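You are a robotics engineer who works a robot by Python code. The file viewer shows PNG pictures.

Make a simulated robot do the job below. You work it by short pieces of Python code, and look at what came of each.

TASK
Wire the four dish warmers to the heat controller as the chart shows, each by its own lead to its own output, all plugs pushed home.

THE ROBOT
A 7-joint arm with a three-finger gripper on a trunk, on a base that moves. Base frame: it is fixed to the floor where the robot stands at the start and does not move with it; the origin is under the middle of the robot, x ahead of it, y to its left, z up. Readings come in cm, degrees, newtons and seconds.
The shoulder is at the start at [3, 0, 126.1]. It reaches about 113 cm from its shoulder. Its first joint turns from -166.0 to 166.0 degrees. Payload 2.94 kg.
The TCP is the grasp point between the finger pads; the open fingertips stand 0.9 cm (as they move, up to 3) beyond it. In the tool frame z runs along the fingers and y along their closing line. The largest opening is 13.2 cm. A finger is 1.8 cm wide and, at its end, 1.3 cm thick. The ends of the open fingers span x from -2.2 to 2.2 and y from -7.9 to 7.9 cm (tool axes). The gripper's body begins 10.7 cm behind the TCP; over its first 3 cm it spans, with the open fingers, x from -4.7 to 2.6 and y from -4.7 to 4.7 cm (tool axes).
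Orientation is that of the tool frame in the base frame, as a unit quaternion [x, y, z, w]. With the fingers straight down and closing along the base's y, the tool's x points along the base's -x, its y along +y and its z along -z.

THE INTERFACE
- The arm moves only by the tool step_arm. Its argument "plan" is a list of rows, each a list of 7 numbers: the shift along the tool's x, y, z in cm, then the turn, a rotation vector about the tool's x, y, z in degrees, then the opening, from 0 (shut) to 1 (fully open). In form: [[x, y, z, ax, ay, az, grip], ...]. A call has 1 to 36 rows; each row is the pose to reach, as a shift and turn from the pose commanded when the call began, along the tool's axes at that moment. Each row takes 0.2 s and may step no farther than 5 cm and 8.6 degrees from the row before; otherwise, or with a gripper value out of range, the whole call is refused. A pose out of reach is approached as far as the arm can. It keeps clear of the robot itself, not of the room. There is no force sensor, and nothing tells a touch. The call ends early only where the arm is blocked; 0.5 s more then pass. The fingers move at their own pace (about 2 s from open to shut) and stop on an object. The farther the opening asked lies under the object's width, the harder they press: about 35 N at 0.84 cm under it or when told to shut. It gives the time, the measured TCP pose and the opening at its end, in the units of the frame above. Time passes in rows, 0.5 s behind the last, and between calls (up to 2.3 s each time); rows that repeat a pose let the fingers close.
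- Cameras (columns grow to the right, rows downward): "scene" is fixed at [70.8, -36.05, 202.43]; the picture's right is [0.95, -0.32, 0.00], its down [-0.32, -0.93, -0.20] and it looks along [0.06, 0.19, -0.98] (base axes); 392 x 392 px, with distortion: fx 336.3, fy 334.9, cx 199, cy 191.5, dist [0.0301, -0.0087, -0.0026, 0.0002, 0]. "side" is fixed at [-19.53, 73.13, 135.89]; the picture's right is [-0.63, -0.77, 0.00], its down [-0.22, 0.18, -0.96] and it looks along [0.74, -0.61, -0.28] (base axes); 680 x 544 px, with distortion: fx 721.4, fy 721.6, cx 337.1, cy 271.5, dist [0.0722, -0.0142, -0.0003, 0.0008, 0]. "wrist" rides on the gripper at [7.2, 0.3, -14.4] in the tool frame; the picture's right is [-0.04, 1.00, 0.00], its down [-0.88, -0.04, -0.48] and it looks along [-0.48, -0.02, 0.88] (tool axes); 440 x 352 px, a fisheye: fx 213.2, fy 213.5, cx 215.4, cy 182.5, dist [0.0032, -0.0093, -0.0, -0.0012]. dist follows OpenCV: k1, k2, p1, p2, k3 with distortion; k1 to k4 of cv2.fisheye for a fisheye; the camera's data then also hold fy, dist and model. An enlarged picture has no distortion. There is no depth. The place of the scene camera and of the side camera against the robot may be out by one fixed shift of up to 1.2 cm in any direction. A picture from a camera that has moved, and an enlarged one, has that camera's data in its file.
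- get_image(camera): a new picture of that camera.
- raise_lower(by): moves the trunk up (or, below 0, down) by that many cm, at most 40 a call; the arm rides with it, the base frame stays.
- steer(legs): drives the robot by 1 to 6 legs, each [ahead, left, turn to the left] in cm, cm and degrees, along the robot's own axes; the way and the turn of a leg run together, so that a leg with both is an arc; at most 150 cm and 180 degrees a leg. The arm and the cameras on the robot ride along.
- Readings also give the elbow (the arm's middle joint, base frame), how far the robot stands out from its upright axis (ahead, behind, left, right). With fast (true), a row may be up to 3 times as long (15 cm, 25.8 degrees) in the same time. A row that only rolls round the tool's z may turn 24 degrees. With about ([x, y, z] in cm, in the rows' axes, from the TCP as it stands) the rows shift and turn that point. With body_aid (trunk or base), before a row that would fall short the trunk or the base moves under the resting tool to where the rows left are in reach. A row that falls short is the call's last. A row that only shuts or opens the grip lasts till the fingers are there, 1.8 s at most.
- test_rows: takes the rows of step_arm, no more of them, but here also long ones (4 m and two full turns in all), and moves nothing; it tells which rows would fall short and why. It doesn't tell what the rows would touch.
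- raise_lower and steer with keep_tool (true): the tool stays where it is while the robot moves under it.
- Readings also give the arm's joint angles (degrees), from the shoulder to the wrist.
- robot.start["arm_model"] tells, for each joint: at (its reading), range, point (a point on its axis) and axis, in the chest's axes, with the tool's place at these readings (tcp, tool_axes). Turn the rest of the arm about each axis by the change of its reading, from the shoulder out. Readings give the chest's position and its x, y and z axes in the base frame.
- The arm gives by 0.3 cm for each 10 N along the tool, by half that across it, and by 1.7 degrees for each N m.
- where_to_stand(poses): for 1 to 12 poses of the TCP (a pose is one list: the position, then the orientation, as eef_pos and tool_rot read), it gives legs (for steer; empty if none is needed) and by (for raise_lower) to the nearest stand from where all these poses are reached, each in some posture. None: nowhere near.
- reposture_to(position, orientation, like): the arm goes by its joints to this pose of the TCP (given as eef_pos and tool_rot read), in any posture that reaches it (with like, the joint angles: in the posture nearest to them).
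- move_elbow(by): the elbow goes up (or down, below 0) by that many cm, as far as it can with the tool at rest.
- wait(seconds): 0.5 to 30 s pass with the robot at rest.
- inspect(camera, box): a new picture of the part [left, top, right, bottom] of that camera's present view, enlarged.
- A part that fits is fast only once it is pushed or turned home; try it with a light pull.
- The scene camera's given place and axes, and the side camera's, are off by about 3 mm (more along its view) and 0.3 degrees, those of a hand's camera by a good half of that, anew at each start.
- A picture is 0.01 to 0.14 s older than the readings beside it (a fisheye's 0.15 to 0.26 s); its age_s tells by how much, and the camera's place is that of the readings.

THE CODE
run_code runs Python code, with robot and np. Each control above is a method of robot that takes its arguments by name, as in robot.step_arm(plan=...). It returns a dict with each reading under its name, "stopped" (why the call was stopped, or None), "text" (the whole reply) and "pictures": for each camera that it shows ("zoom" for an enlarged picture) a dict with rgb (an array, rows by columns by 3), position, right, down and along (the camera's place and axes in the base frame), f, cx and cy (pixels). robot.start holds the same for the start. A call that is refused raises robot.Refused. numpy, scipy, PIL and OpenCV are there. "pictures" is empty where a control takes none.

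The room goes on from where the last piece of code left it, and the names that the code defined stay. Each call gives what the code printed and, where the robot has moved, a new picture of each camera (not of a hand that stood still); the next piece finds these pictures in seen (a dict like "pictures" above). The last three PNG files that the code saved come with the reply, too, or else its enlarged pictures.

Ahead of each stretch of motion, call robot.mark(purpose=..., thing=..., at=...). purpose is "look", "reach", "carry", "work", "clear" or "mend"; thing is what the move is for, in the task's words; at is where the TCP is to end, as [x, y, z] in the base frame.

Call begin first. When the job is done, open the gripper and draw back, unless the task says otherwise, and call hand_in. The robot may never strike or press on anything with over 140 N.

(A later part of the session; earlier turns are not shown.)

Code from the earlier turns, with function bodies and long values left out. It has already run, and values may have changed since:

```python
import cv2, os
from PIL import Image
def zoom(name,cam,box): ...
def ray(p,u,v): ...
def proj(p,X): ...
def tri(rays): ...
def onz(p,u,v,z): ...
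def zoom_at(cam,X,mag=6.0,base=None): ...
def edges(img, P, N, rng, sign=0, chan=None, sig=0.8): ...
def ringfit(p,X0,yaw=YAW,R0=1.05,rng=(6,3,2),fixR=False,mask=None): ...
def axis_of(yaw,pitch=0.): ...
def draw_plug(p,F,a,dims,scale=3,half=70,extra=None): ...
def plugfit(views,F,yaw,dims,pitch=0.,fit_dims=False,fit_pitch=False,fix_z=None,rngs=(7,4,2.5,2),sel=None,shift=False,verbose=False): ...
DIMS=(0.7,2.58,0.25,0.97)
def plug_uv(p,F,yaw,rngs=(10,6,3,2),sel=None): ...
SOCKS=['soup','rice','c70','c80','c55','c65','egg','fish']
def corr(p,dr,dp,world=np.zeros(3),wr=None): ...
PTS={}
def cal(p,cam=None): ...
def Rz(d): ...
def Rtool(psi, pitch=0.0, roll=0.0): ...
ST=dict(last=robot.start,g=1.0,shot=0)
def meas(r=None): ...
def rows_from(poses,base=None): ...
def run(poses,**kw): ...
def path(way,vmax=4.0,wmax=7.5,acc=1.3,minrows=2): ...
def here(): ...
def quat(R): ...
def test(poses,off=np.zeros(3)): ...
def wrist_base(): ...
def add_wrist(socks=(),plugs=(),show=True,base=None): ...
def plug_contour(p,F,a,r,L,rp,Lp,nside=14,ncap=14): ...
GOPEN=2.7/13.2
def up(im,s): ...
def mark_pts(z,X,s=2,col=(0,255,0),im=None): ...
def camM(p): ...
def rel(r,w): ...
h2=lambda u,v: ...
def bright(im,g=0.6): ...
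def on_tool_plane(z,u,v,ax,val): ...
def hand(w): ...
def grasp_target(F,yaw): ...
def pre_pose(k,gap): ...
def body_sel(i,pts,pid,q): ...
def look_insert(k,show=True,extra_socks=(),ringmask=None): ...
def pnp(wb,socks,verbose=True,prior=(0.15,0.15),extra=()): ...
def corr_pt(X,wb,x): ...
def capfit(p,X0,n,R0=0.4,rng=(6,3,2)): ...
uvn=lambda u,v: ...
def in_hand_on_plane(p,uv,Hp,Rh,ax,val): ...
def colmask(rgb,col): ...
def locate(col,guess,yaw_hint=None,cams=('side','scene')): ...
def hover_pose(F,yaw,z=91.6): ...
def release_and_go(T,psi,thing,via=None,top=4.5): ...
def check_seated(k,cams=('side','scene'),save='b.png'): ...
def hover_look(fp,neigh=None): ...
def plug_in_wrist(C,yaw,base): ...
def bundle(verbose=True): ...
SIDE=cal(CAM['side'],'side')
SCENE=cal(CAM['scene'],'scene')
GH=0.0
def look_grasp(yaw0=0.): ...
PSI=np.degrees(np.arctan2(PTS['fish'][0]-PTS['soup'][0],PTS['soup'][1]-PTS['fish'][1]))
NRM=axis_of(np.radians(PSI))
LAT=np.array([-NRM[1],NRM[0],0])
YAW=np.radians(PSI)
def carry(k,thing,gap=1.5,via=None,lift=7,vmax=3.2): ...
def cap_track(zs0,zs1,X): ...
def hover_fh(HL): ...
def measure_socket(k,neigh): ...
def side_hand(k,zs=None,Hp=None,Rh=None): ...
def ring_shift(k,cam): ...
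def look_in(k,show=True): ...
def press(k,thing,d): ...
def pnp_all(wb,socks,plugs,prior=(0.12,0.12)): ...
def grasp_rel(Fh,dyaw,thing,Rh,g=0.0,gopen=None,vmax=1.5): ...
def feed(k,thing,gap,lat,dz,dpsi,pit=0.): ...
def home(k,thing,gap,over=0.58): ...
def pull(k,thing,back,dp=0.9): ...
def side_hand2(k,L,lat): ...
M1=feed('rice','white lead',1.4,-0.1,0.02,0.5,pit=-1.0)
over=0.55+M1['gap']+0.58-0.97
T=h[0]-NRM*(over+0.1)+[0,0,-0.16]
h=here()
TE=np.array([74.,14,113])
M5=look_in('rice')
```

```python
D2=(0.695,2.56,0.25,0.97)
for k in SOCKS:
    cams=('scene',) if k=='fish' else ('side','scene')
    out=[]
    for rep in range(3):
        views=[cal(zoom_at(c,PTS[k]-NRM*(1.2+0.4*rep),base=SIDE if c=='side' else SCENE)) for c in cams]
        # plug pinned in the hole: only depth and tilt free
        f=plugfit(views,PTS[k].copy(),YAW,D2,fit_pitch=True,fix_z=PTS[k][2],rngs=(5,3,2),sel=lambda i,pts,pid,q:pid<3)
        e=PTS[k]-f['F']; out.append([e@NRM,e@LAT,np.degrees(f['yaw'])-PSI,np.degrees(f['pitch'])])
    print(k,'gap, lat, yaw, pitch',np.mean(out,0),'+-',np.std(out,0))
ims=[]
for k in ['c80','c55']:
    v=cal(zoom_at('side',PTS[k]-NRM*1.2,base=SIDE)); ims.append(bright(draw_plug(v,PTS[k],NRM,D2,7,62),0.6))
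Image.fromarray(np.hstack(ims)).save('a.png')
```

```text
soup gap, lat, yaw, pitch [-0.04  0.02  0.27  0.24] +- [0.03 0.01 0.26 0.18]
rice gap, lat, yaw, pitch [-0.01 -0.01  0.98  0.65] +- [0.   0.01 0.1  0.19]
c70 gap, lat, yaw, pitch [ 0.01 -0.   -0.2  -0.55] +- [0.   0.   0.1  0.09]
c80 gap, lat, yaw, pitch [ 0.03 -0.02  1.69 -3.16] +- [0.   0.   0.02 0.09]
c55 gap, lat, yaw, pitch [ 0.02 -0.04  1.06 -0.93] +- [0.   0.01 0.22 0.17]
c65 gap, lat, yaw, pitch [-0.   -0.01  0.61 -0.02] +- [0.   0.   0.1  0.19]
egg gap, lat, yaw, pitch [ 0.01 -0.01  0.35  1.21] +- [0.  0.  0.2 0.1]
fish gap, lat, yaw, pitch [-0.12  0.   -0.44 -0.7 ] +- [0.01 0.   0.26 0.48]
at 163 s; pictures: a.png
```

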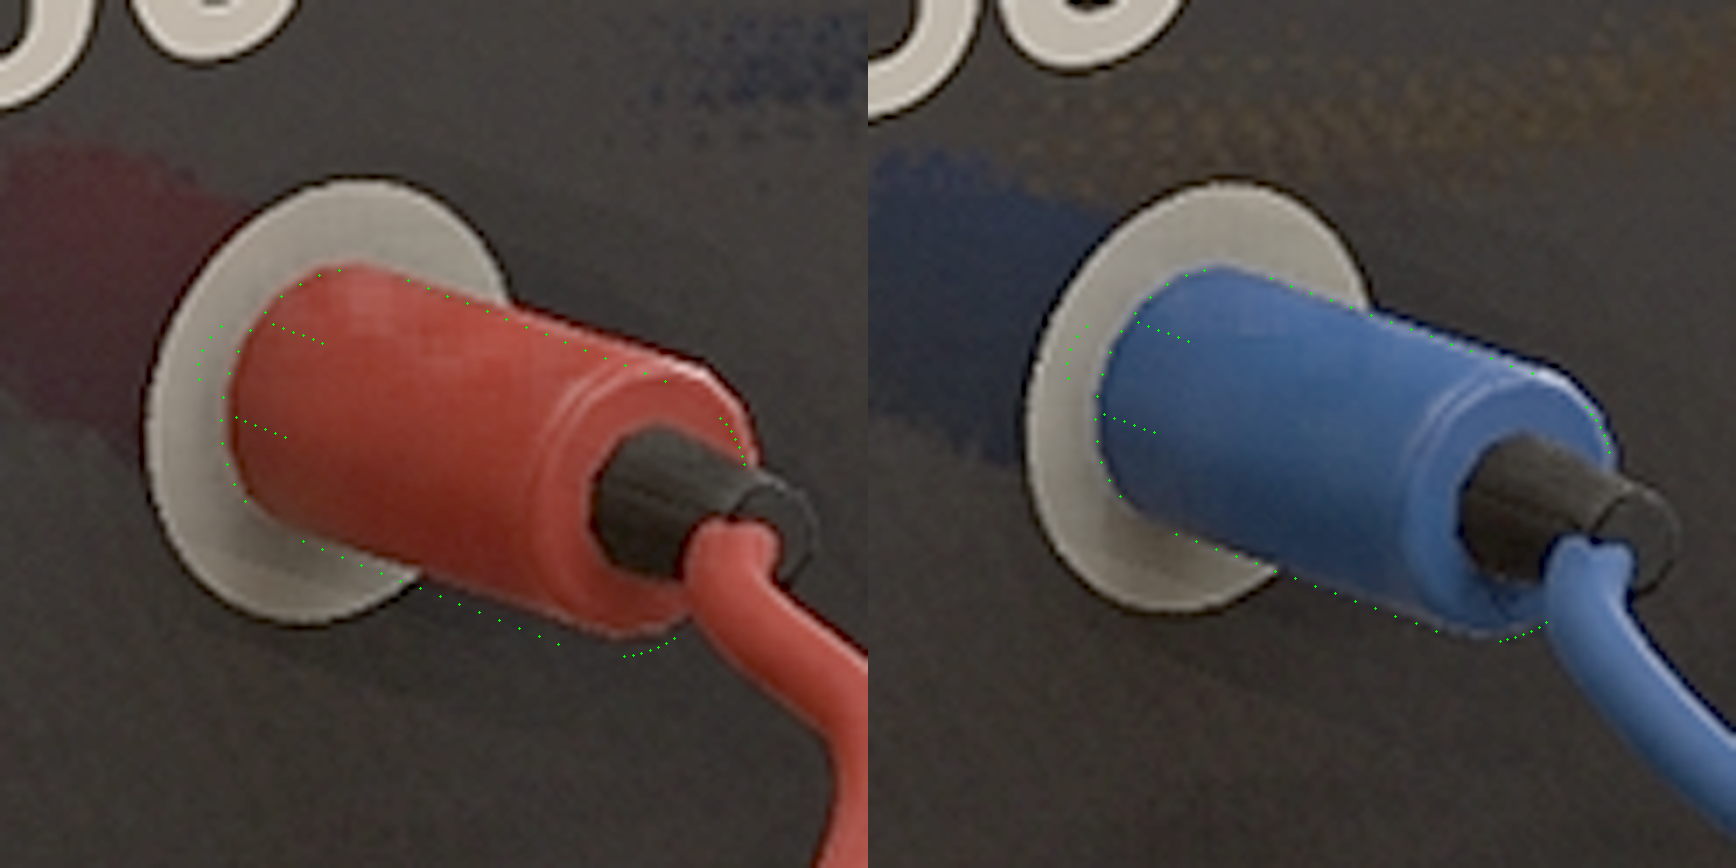

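```python
OFF=np.array([0.12,0.2,0.13])
psi=3.8; want=np.array([-2.72,0.0,2.3])
TA=PTS['c80']-NRM*0.03-Rtool(psi)@want-OFF
TH=TA+[0,0,3.5]-NRM*0.5
robot.mark(purpose='mend',thing='red lead',at=list(TH))
h=here()
r=run(path([h,(TH+[0,0,5]-NRM*3,psi,GOPEN),(TH,psi,GOPEN)],vmax=3.2,acc=0.7))
wb=wrist_base(); Hp,Rh=hand(wb)
z1=cal(zoom_at('wrist',PTS['c80']-NRM*0.7,base=cal(wb)))
g,_z=plug_in_wrist(PTS['c80']-NRM*1.32+[0,0,0.07],np.radians(3.5),wb)
fr=ringfit(z1,g['F'],yaw=YAW,R0=1.1,rng=(6,3,2),mask=lambda th,P:(np.sin(th)>-0.3))
o,d=ray(z1,*fr['uv']); S=o+d*(PTS['c80'][2]-o[2])/d[2]
print('hand',Hp,'hand-cmd',Hp-ST['cmd'][0],'heading',np.degrees(np.arctan2(-Rh[1,0],-Rh[0,0])),'pitch',np.degrees(np.arcsin(-Rh[2,0])))
print('socket in hand',Rh.T@(S-Hp),'by map',Rh.T@(PTS['c80']-Hp),'R',fr['R'],fr['rms'],'plug',Rh.T@(g['F']-Hp),np.degrees(g['yaw']),g['med'])
Image.fromarray(bright(draw_plug(z1,g['F'],axis_of(g['yaw']),DIMS,2,215,extra=fr['P'][::2]),0.7)).save('a.png')
```

```text
t 167.7 tcp [98.09 -4.94 95.09] err [-0.    0.07  0.15] rot err [ 0.01 -0.34 -0.02] width 2.71 q [10.0, 38.7, 28.1, 67.8, 0.3, 44.7, -14.6]
hand [98.22 -4.83 95.3 ] hand-cmd [0.13 0.18 0.36] heading 3.785842533133836 pitch 0.2601416311442115
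socket in hand [-3.29  0.21  6.05] by map [-3.21 -0.    6.04] R 1.108569389195323 0.2111930902644984 plug [-3.27  0.2   5.97] 2.529291364747564 0.5176183523717985
at 168 s; pictures: scene, wrist, side, a.png
```

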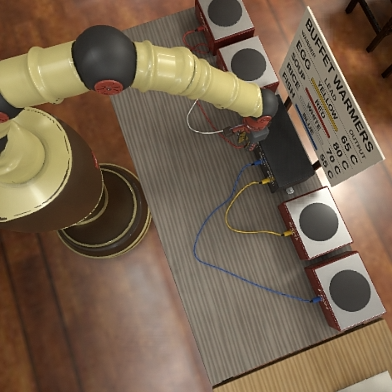

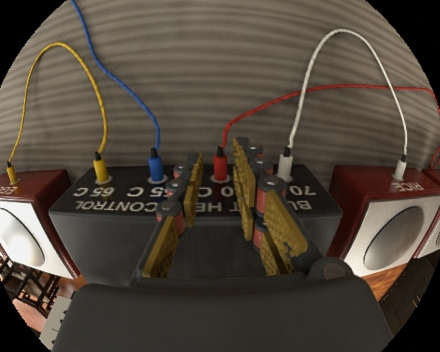

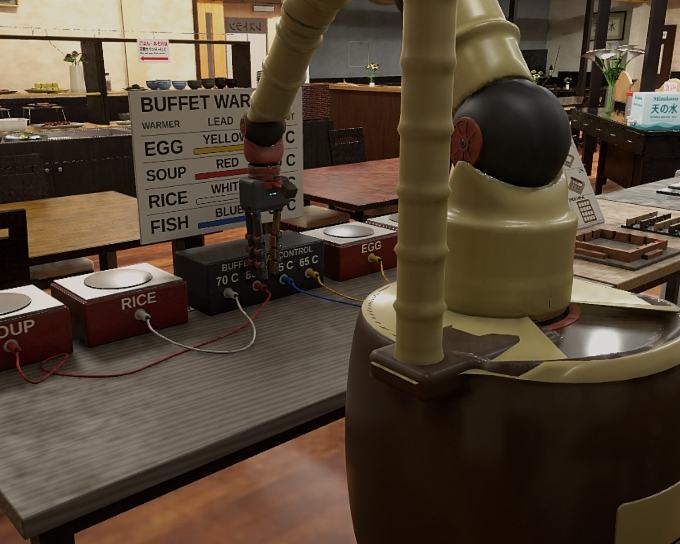

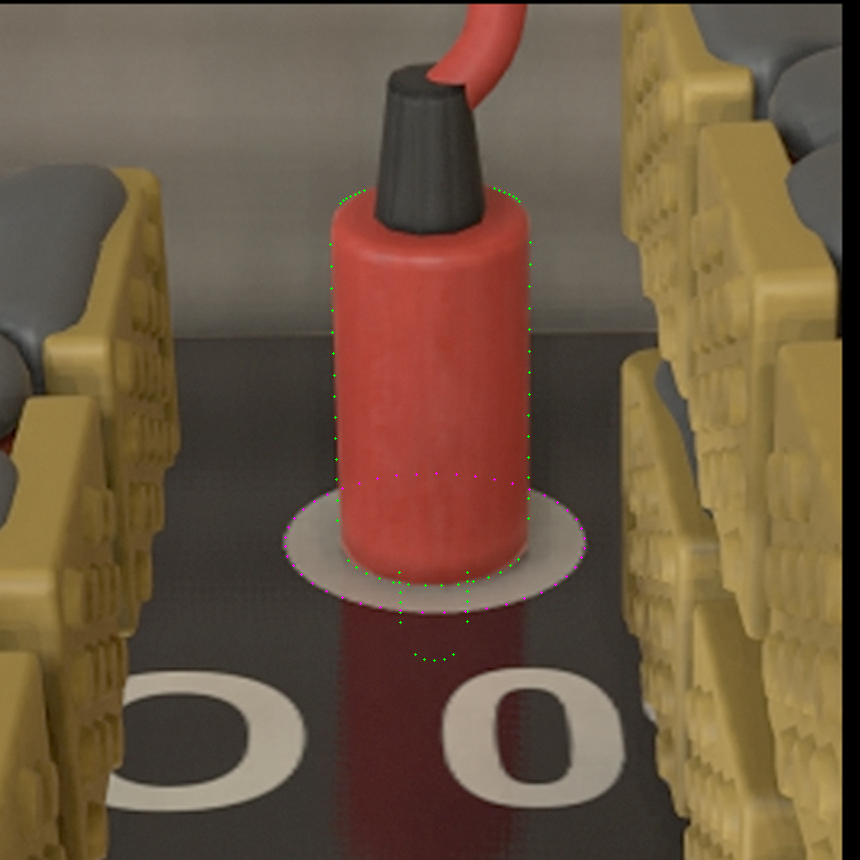

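```python
h=here(); d=Rh@(np.array([-3.24,0.21,5.95])-np.array([-2.74,-0.04,2.3])); T=h[0]+d; print(d)
robot.mark(purpose='mend',thing='red lead',at=list(T))
ps=path([h,(T+[0,0,2]-NRM*0.25,h[1],GOPEN),(T,h[1],GOPEN)],vmax=1.3,acc=0.45); ps+=[ps[-1],(ps[-1][0],ps[-1][1],GH)]
run(ps)
INH=dict(F=np.array([-2.72,-0.04,2.3]),yaw=-1.5)
M6=look_in('c80')
L_=dict(zs=cal(zoom_at('side',PTS['c80']-NRM*3,base=SIDE)),Hp=M6['Hp'],Rh=M6['Rh']); side_hand2('c80',L_,0.0)
```

```text
[ 0.5   0.29 -3.65]
t 170.3 tcp [98.47 -4.74 91.4 ] err [-0.12 -0.02  0.11] rot err [ 0.11  0.   -0.02] width 1.36 q [9.8, 42.5, 28.5, 65.6, 0.2, 42.9, -14.3]
hand [98.48 -4.6  91.43] heading 3.83 pitch -0.01 hand-cmd [-0.11  0.12  0.14]
plug in hand [-2.96 -0.08  2.3 ] yaw -1.77 med 0.54
ring rms 0.12 26 | body front to panel -0.0 lateral -0.01
side: rms 0.52 hand back of panel 3.08 above socket 2.21
at 170 s; pictures: scene, wrist, side, a.png
```

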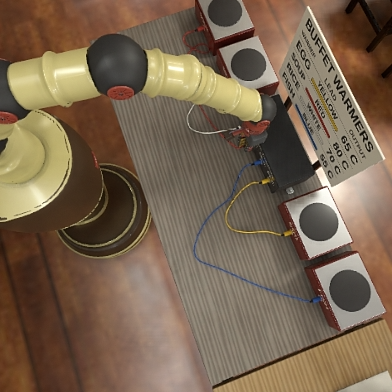

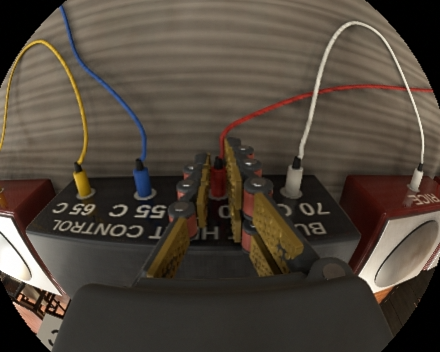

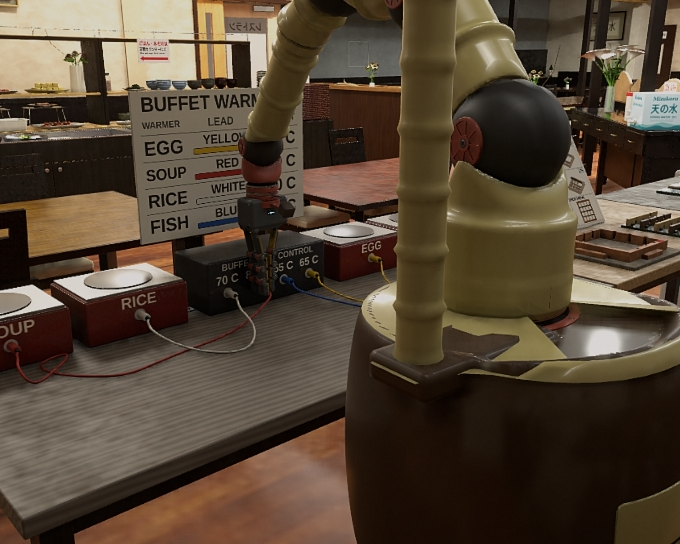

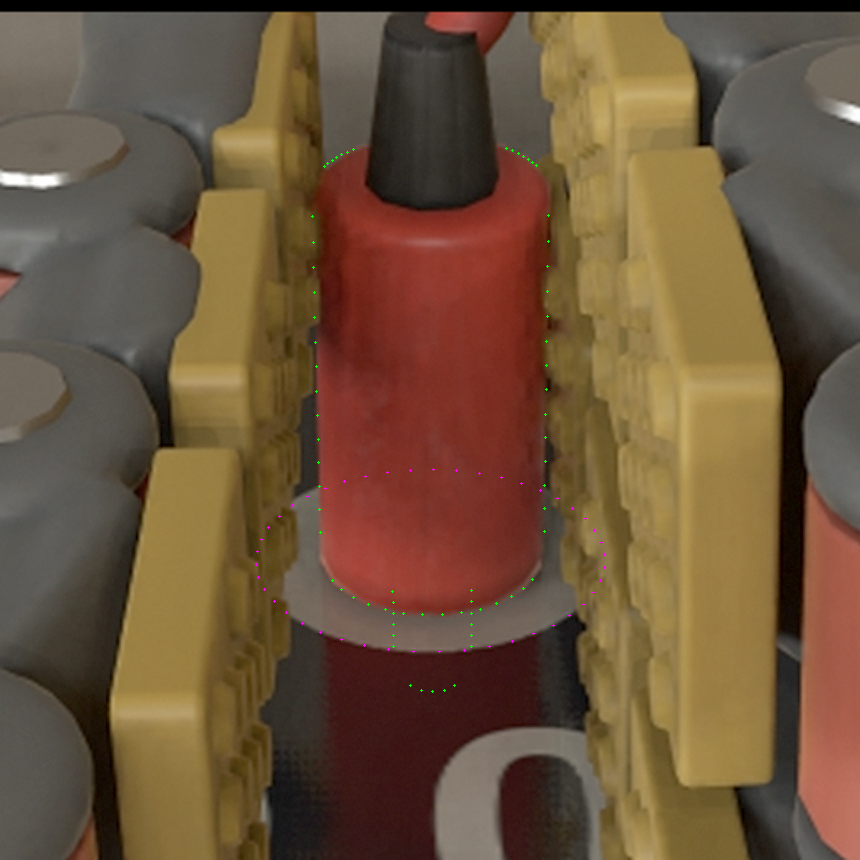

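```python
h=here(); Fh_=np.array([-2.92,-0.06,2.22]); INH=dict(F=Fh_.copy(),yaw=-1.8)
Fw=Rtool(h[1],h[3])@Fh_
TB=h[0]+Fw-Rtool(h[1],2.5)@Fh_
T=TB+NRM*0.66+[0,0,0.06]; print(TB-h[0])
robot.mark(purpose='mend',thing='red lead',at=list(T))
run(path([h,(TB,h[1],GH,2.7),(T,h[1],GH,3.3)],vmax=0.25,acc=0.2))
M7=look_in('c80')
L_=dict(zs=cal(zoom_at('side',PTS['c80']-NRM*3,base=SIDE)),Hp=M7['Hp'],Rh=M7['Rh']); side_hand2('c80',L_,0.0)
```

```text
[-0.09 -0.01 -0.13]
t 171.2 tcp [98.37 -4.73 91.39] err [-0.79 -0.03  0.17] rot err [ 0.09  0.89 -0.13] width 1.36 q [9.9, 41.5, 29.5, 66.7, 1.1, 39.8, -15.0]
hand [98.56 -4.62 91.31] heading 3.56 pitch 2.3 hand-cmd [-0.6   0.09  0.09]
plug in hand [-2.92 -0.08  2.22] yaw -2.49 med 0.78
ring rms 0.16 26 | body front to panel -0.01 lateral -0.01
side: rms 0.31 hand back of panel 3.1 above socket 1.98
at 171 s; pictures: scene, wrist, side, a.png
```

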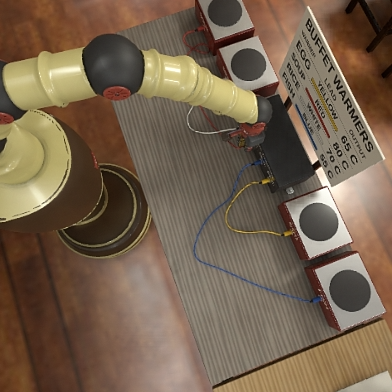

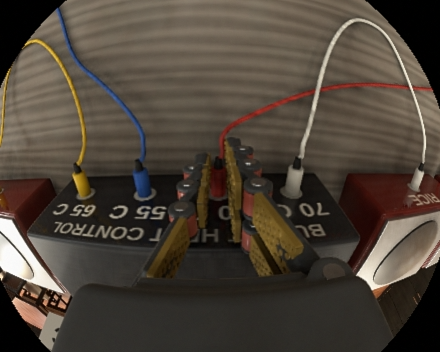

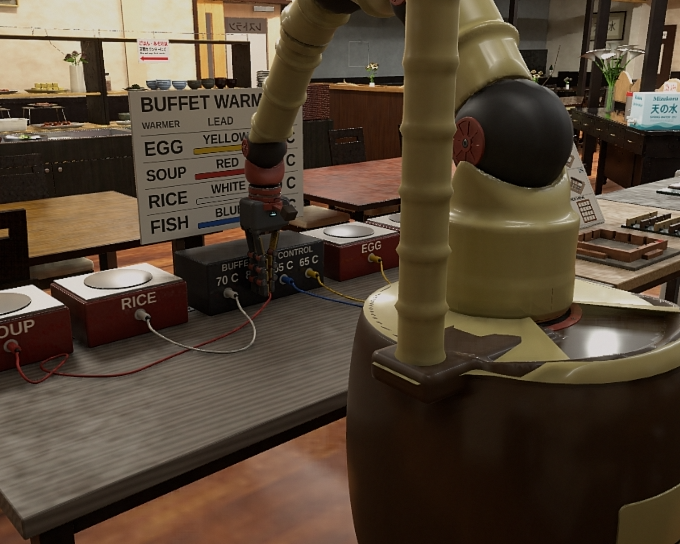

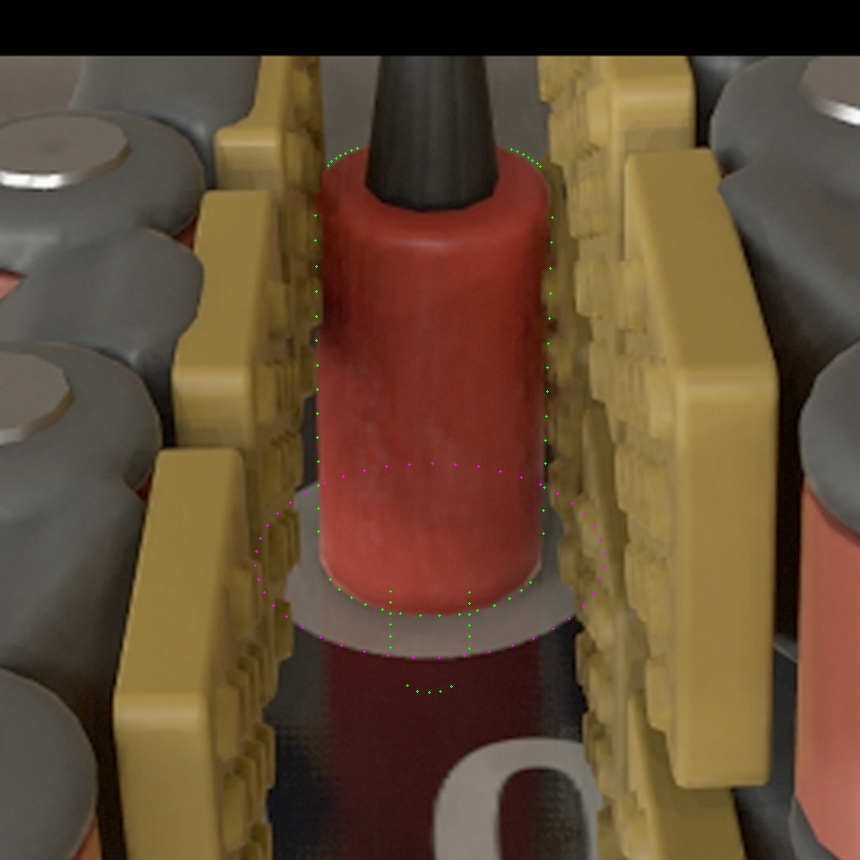

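```python
h=here(); T=h[0]-NRM*0.8+[0,0,-0.06]
robot.mark(purpose='work',thing='red lead',at=list(T))
run(path([h,(T,h[1],GH,2.4)],vmax=0.3,acc=0.2))
M8=look_in('c80')
if M8['gap']<0.03:
    h=here(); TE=np.array([74.,14,113])
    robot.mark(purpose='clear',thing='red lead',at=list(TE))
    run([(h[0],ST['cmd'][1],GOPEN)])
    way=[(h[0],h[1],GOPEN,h[3]),(h[0]+[0,0,5]-NRM*0.8,h[1],GOPEN,1.0),(h[0]+[0,0,10]-NRM*6+LAT*2,h[1],0.3),(TE,0.,1.0)]
    run(path(way,vmax=3.5,acc=0.8))
    ims=[]
    for k in SOCKS:
        f,im=check_seated(k,cams=('scene',) if k=='fish' else ('side','scene'),save=None)
        if im.shape[1]==700: im=np.hstack([np.zeros_like(im),im])
        ims.append(cv2.resize(im,(800,400),interpolation=cv2.INTER_AREA))
    Image.fromarray(np.vstack([np.hstack(ims[i:i+2]) for i in range(0,8,2)])).save('b.png')
```

```text
t 172.3 tcp [98.36 -4.73 91.37] err [0.   0.   0.21] rot err [ 0.04 -0.12 -0.13] width 1.36 q [10.0, 40.9, 29.9, 67.3, 1.1, 39.0, -15.0]
hand [98.56 -4.79 91.28] heading 3.54 pitch 2.57 hand-cmd [ 0.2  -0.06  0.12]
plug in hand [-2.93 -0.05  2.22] yaw -1.3 med 1.05
ring rms 0.15 26 | body front to panel -0.04 lateral -0.02
t 173.3 tcp [98.39 -4.66 91.35] err [0.03 0.07 0.19] rot err [ 0.04 -0.12 -0.13] width 2.74 q [9.9, 40.6, 30.0, 67.6, 1.0, 39.0, -14.9]
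t 177.7 tcp [ 73.99  14.28 113.13] err [-0.01  0.28  0.13] rot err [ 0.    0.23 -0.11] width 13.2 q [-8.8, -5.3, 32.7, 107.3, 0.1, 45.2, 8.5]
soup gap -0.13 lat 0.06 dz 0.04 yaw 0.8 pitch -1.3 med 0.46
rice gap -0.02 lat 0.0 dz 0.01 yaw 2.7 pitch 0.3 med 0.31
c70 gap -0.02 lat 0.01 dz 0.02 yaw 1.5 pitch -1.2 med 0.32
c80 gap 0.0 lat -0.02 dz 0.01 yaw 2.5 pitch -0.3 med 0.23
c55 gap 0.02 lat -0.02 dz -0.02 yaw 2.2 pitch -0.5 med 0.22
c65 gap -0.01 lat -0.0 dz 0.01 yaw 2.1 pitch -0.2 med 0.19
egg gap 0.0 lat -0.01 dz 0.03 yaw 2.2 pitch 0.0 med 0.3
fish gap -0.13 lat -0.0 dz 0.01 yaw 2.2 pitch 0.6 med 0.24
at 178 s; pictures: scene, wrist, side, a.png, b.png
```

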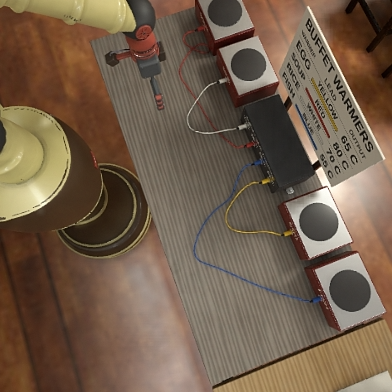

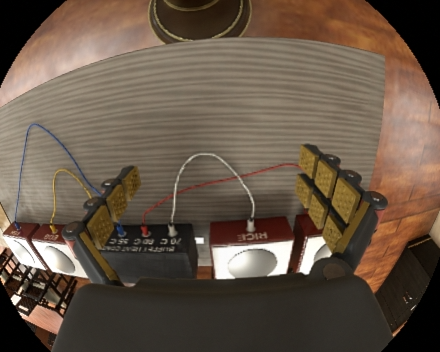

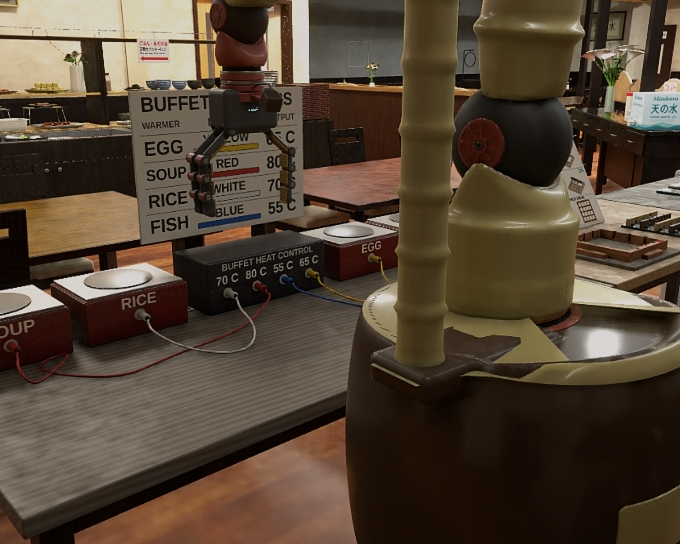

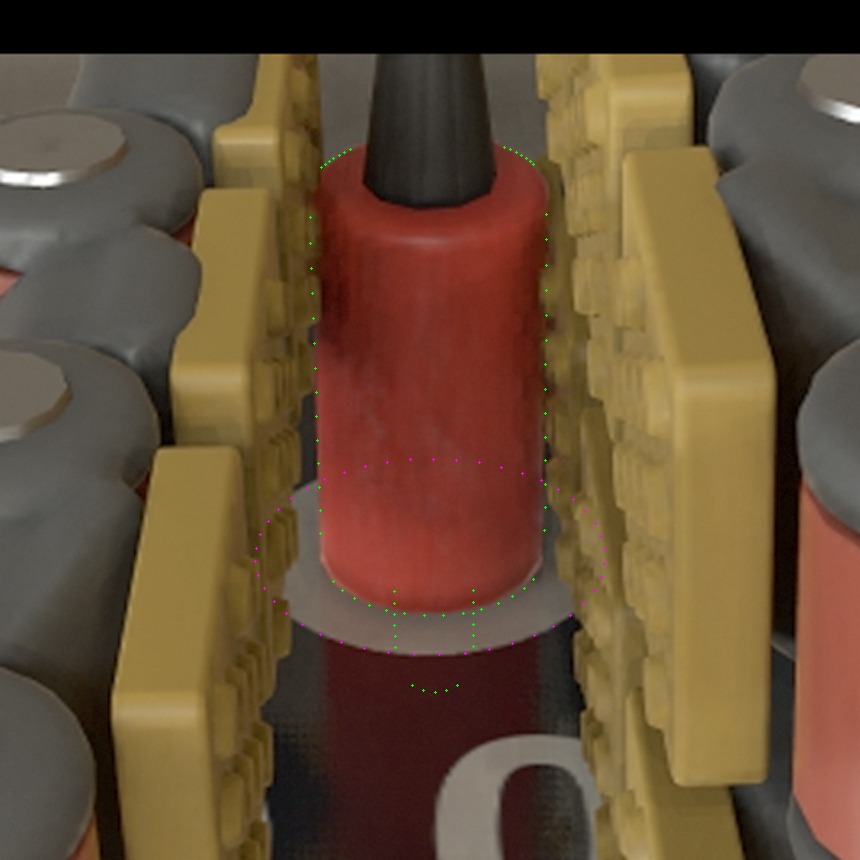

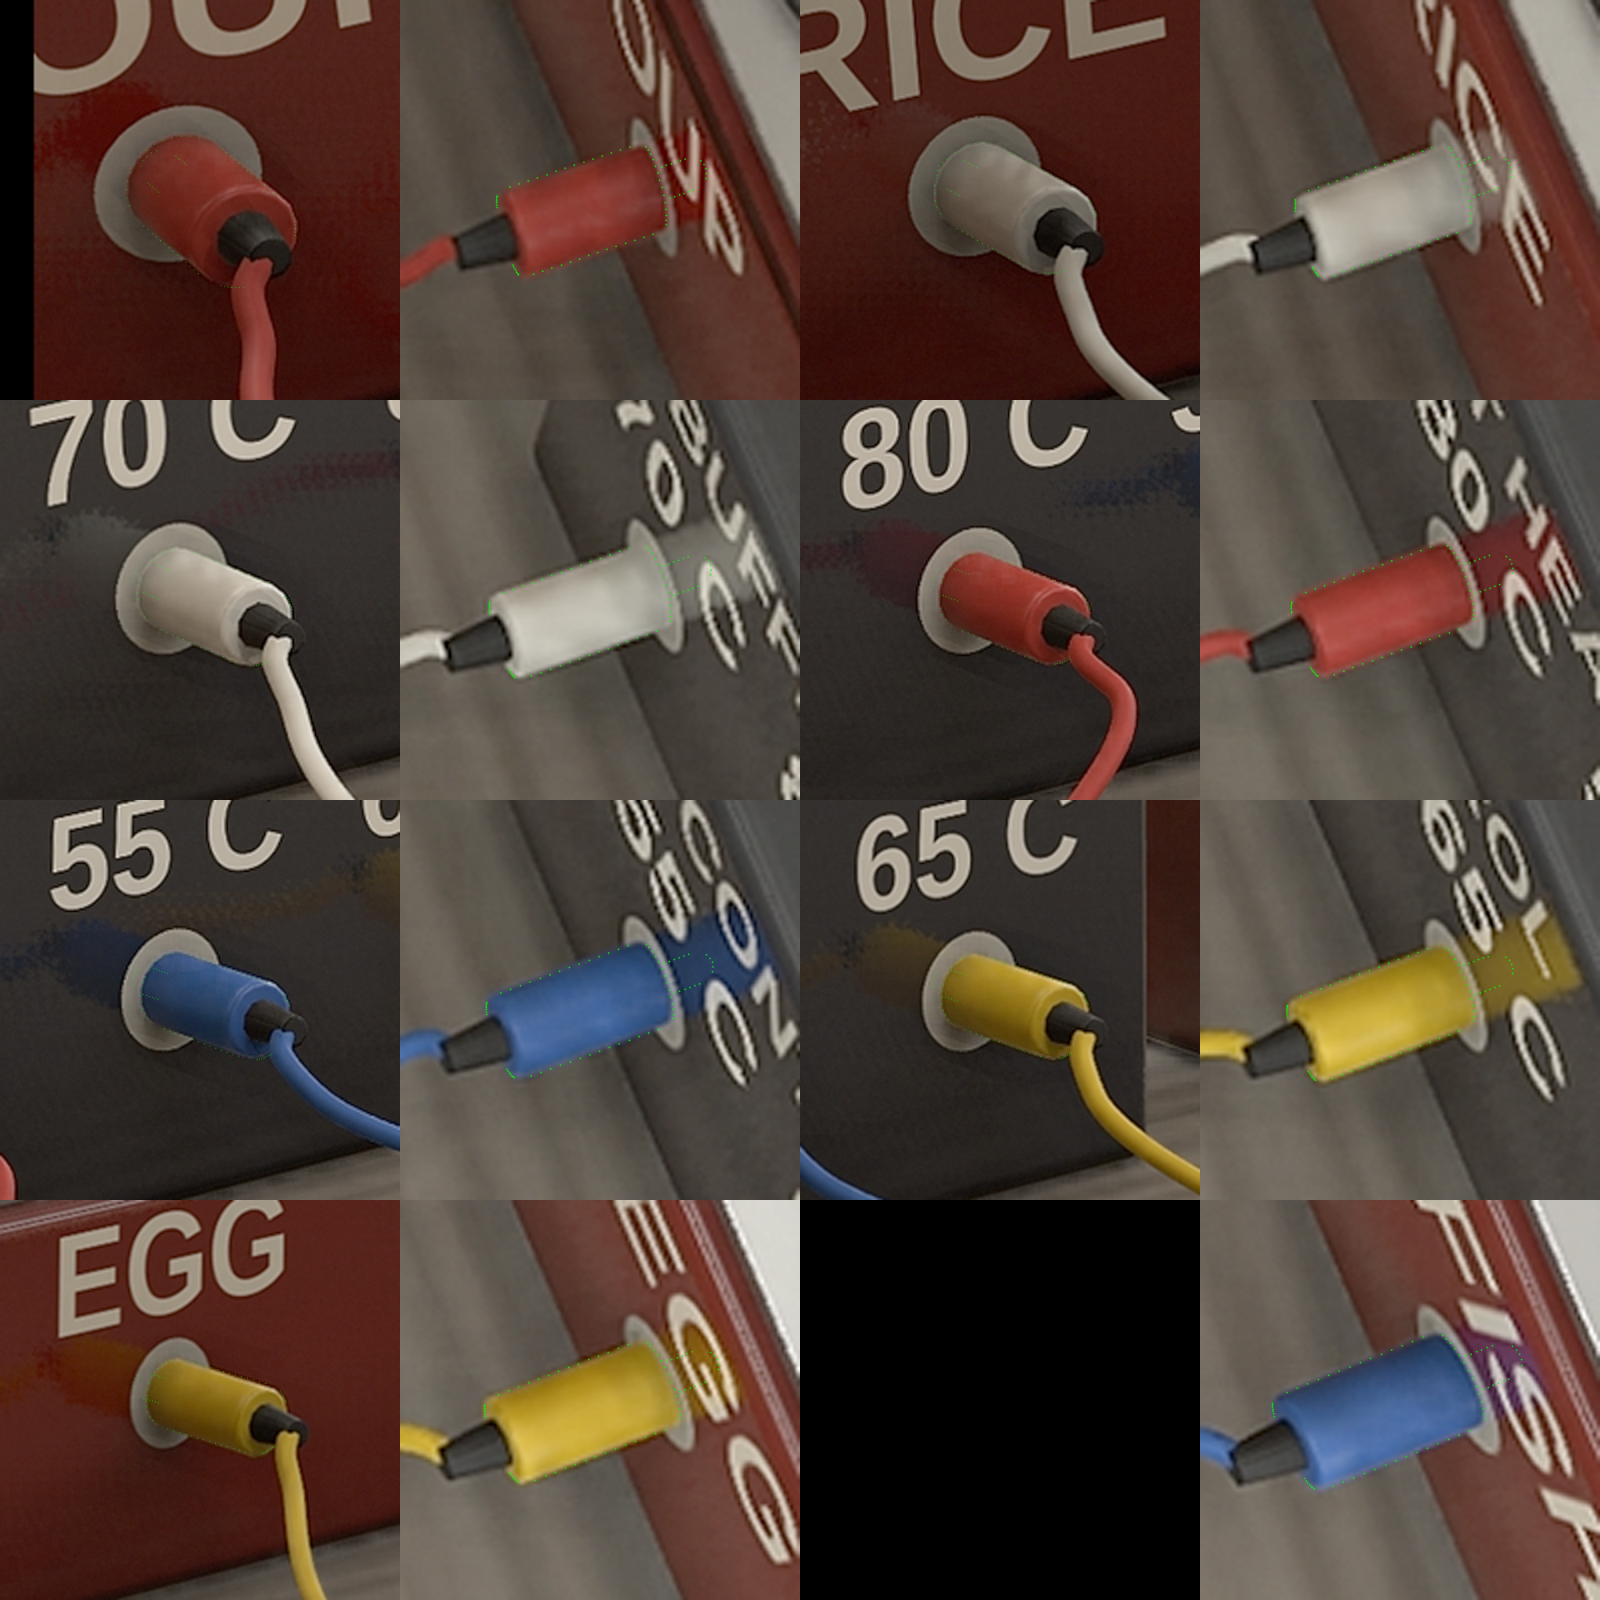

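Request:
hand_in()

```text
Handed in.
```

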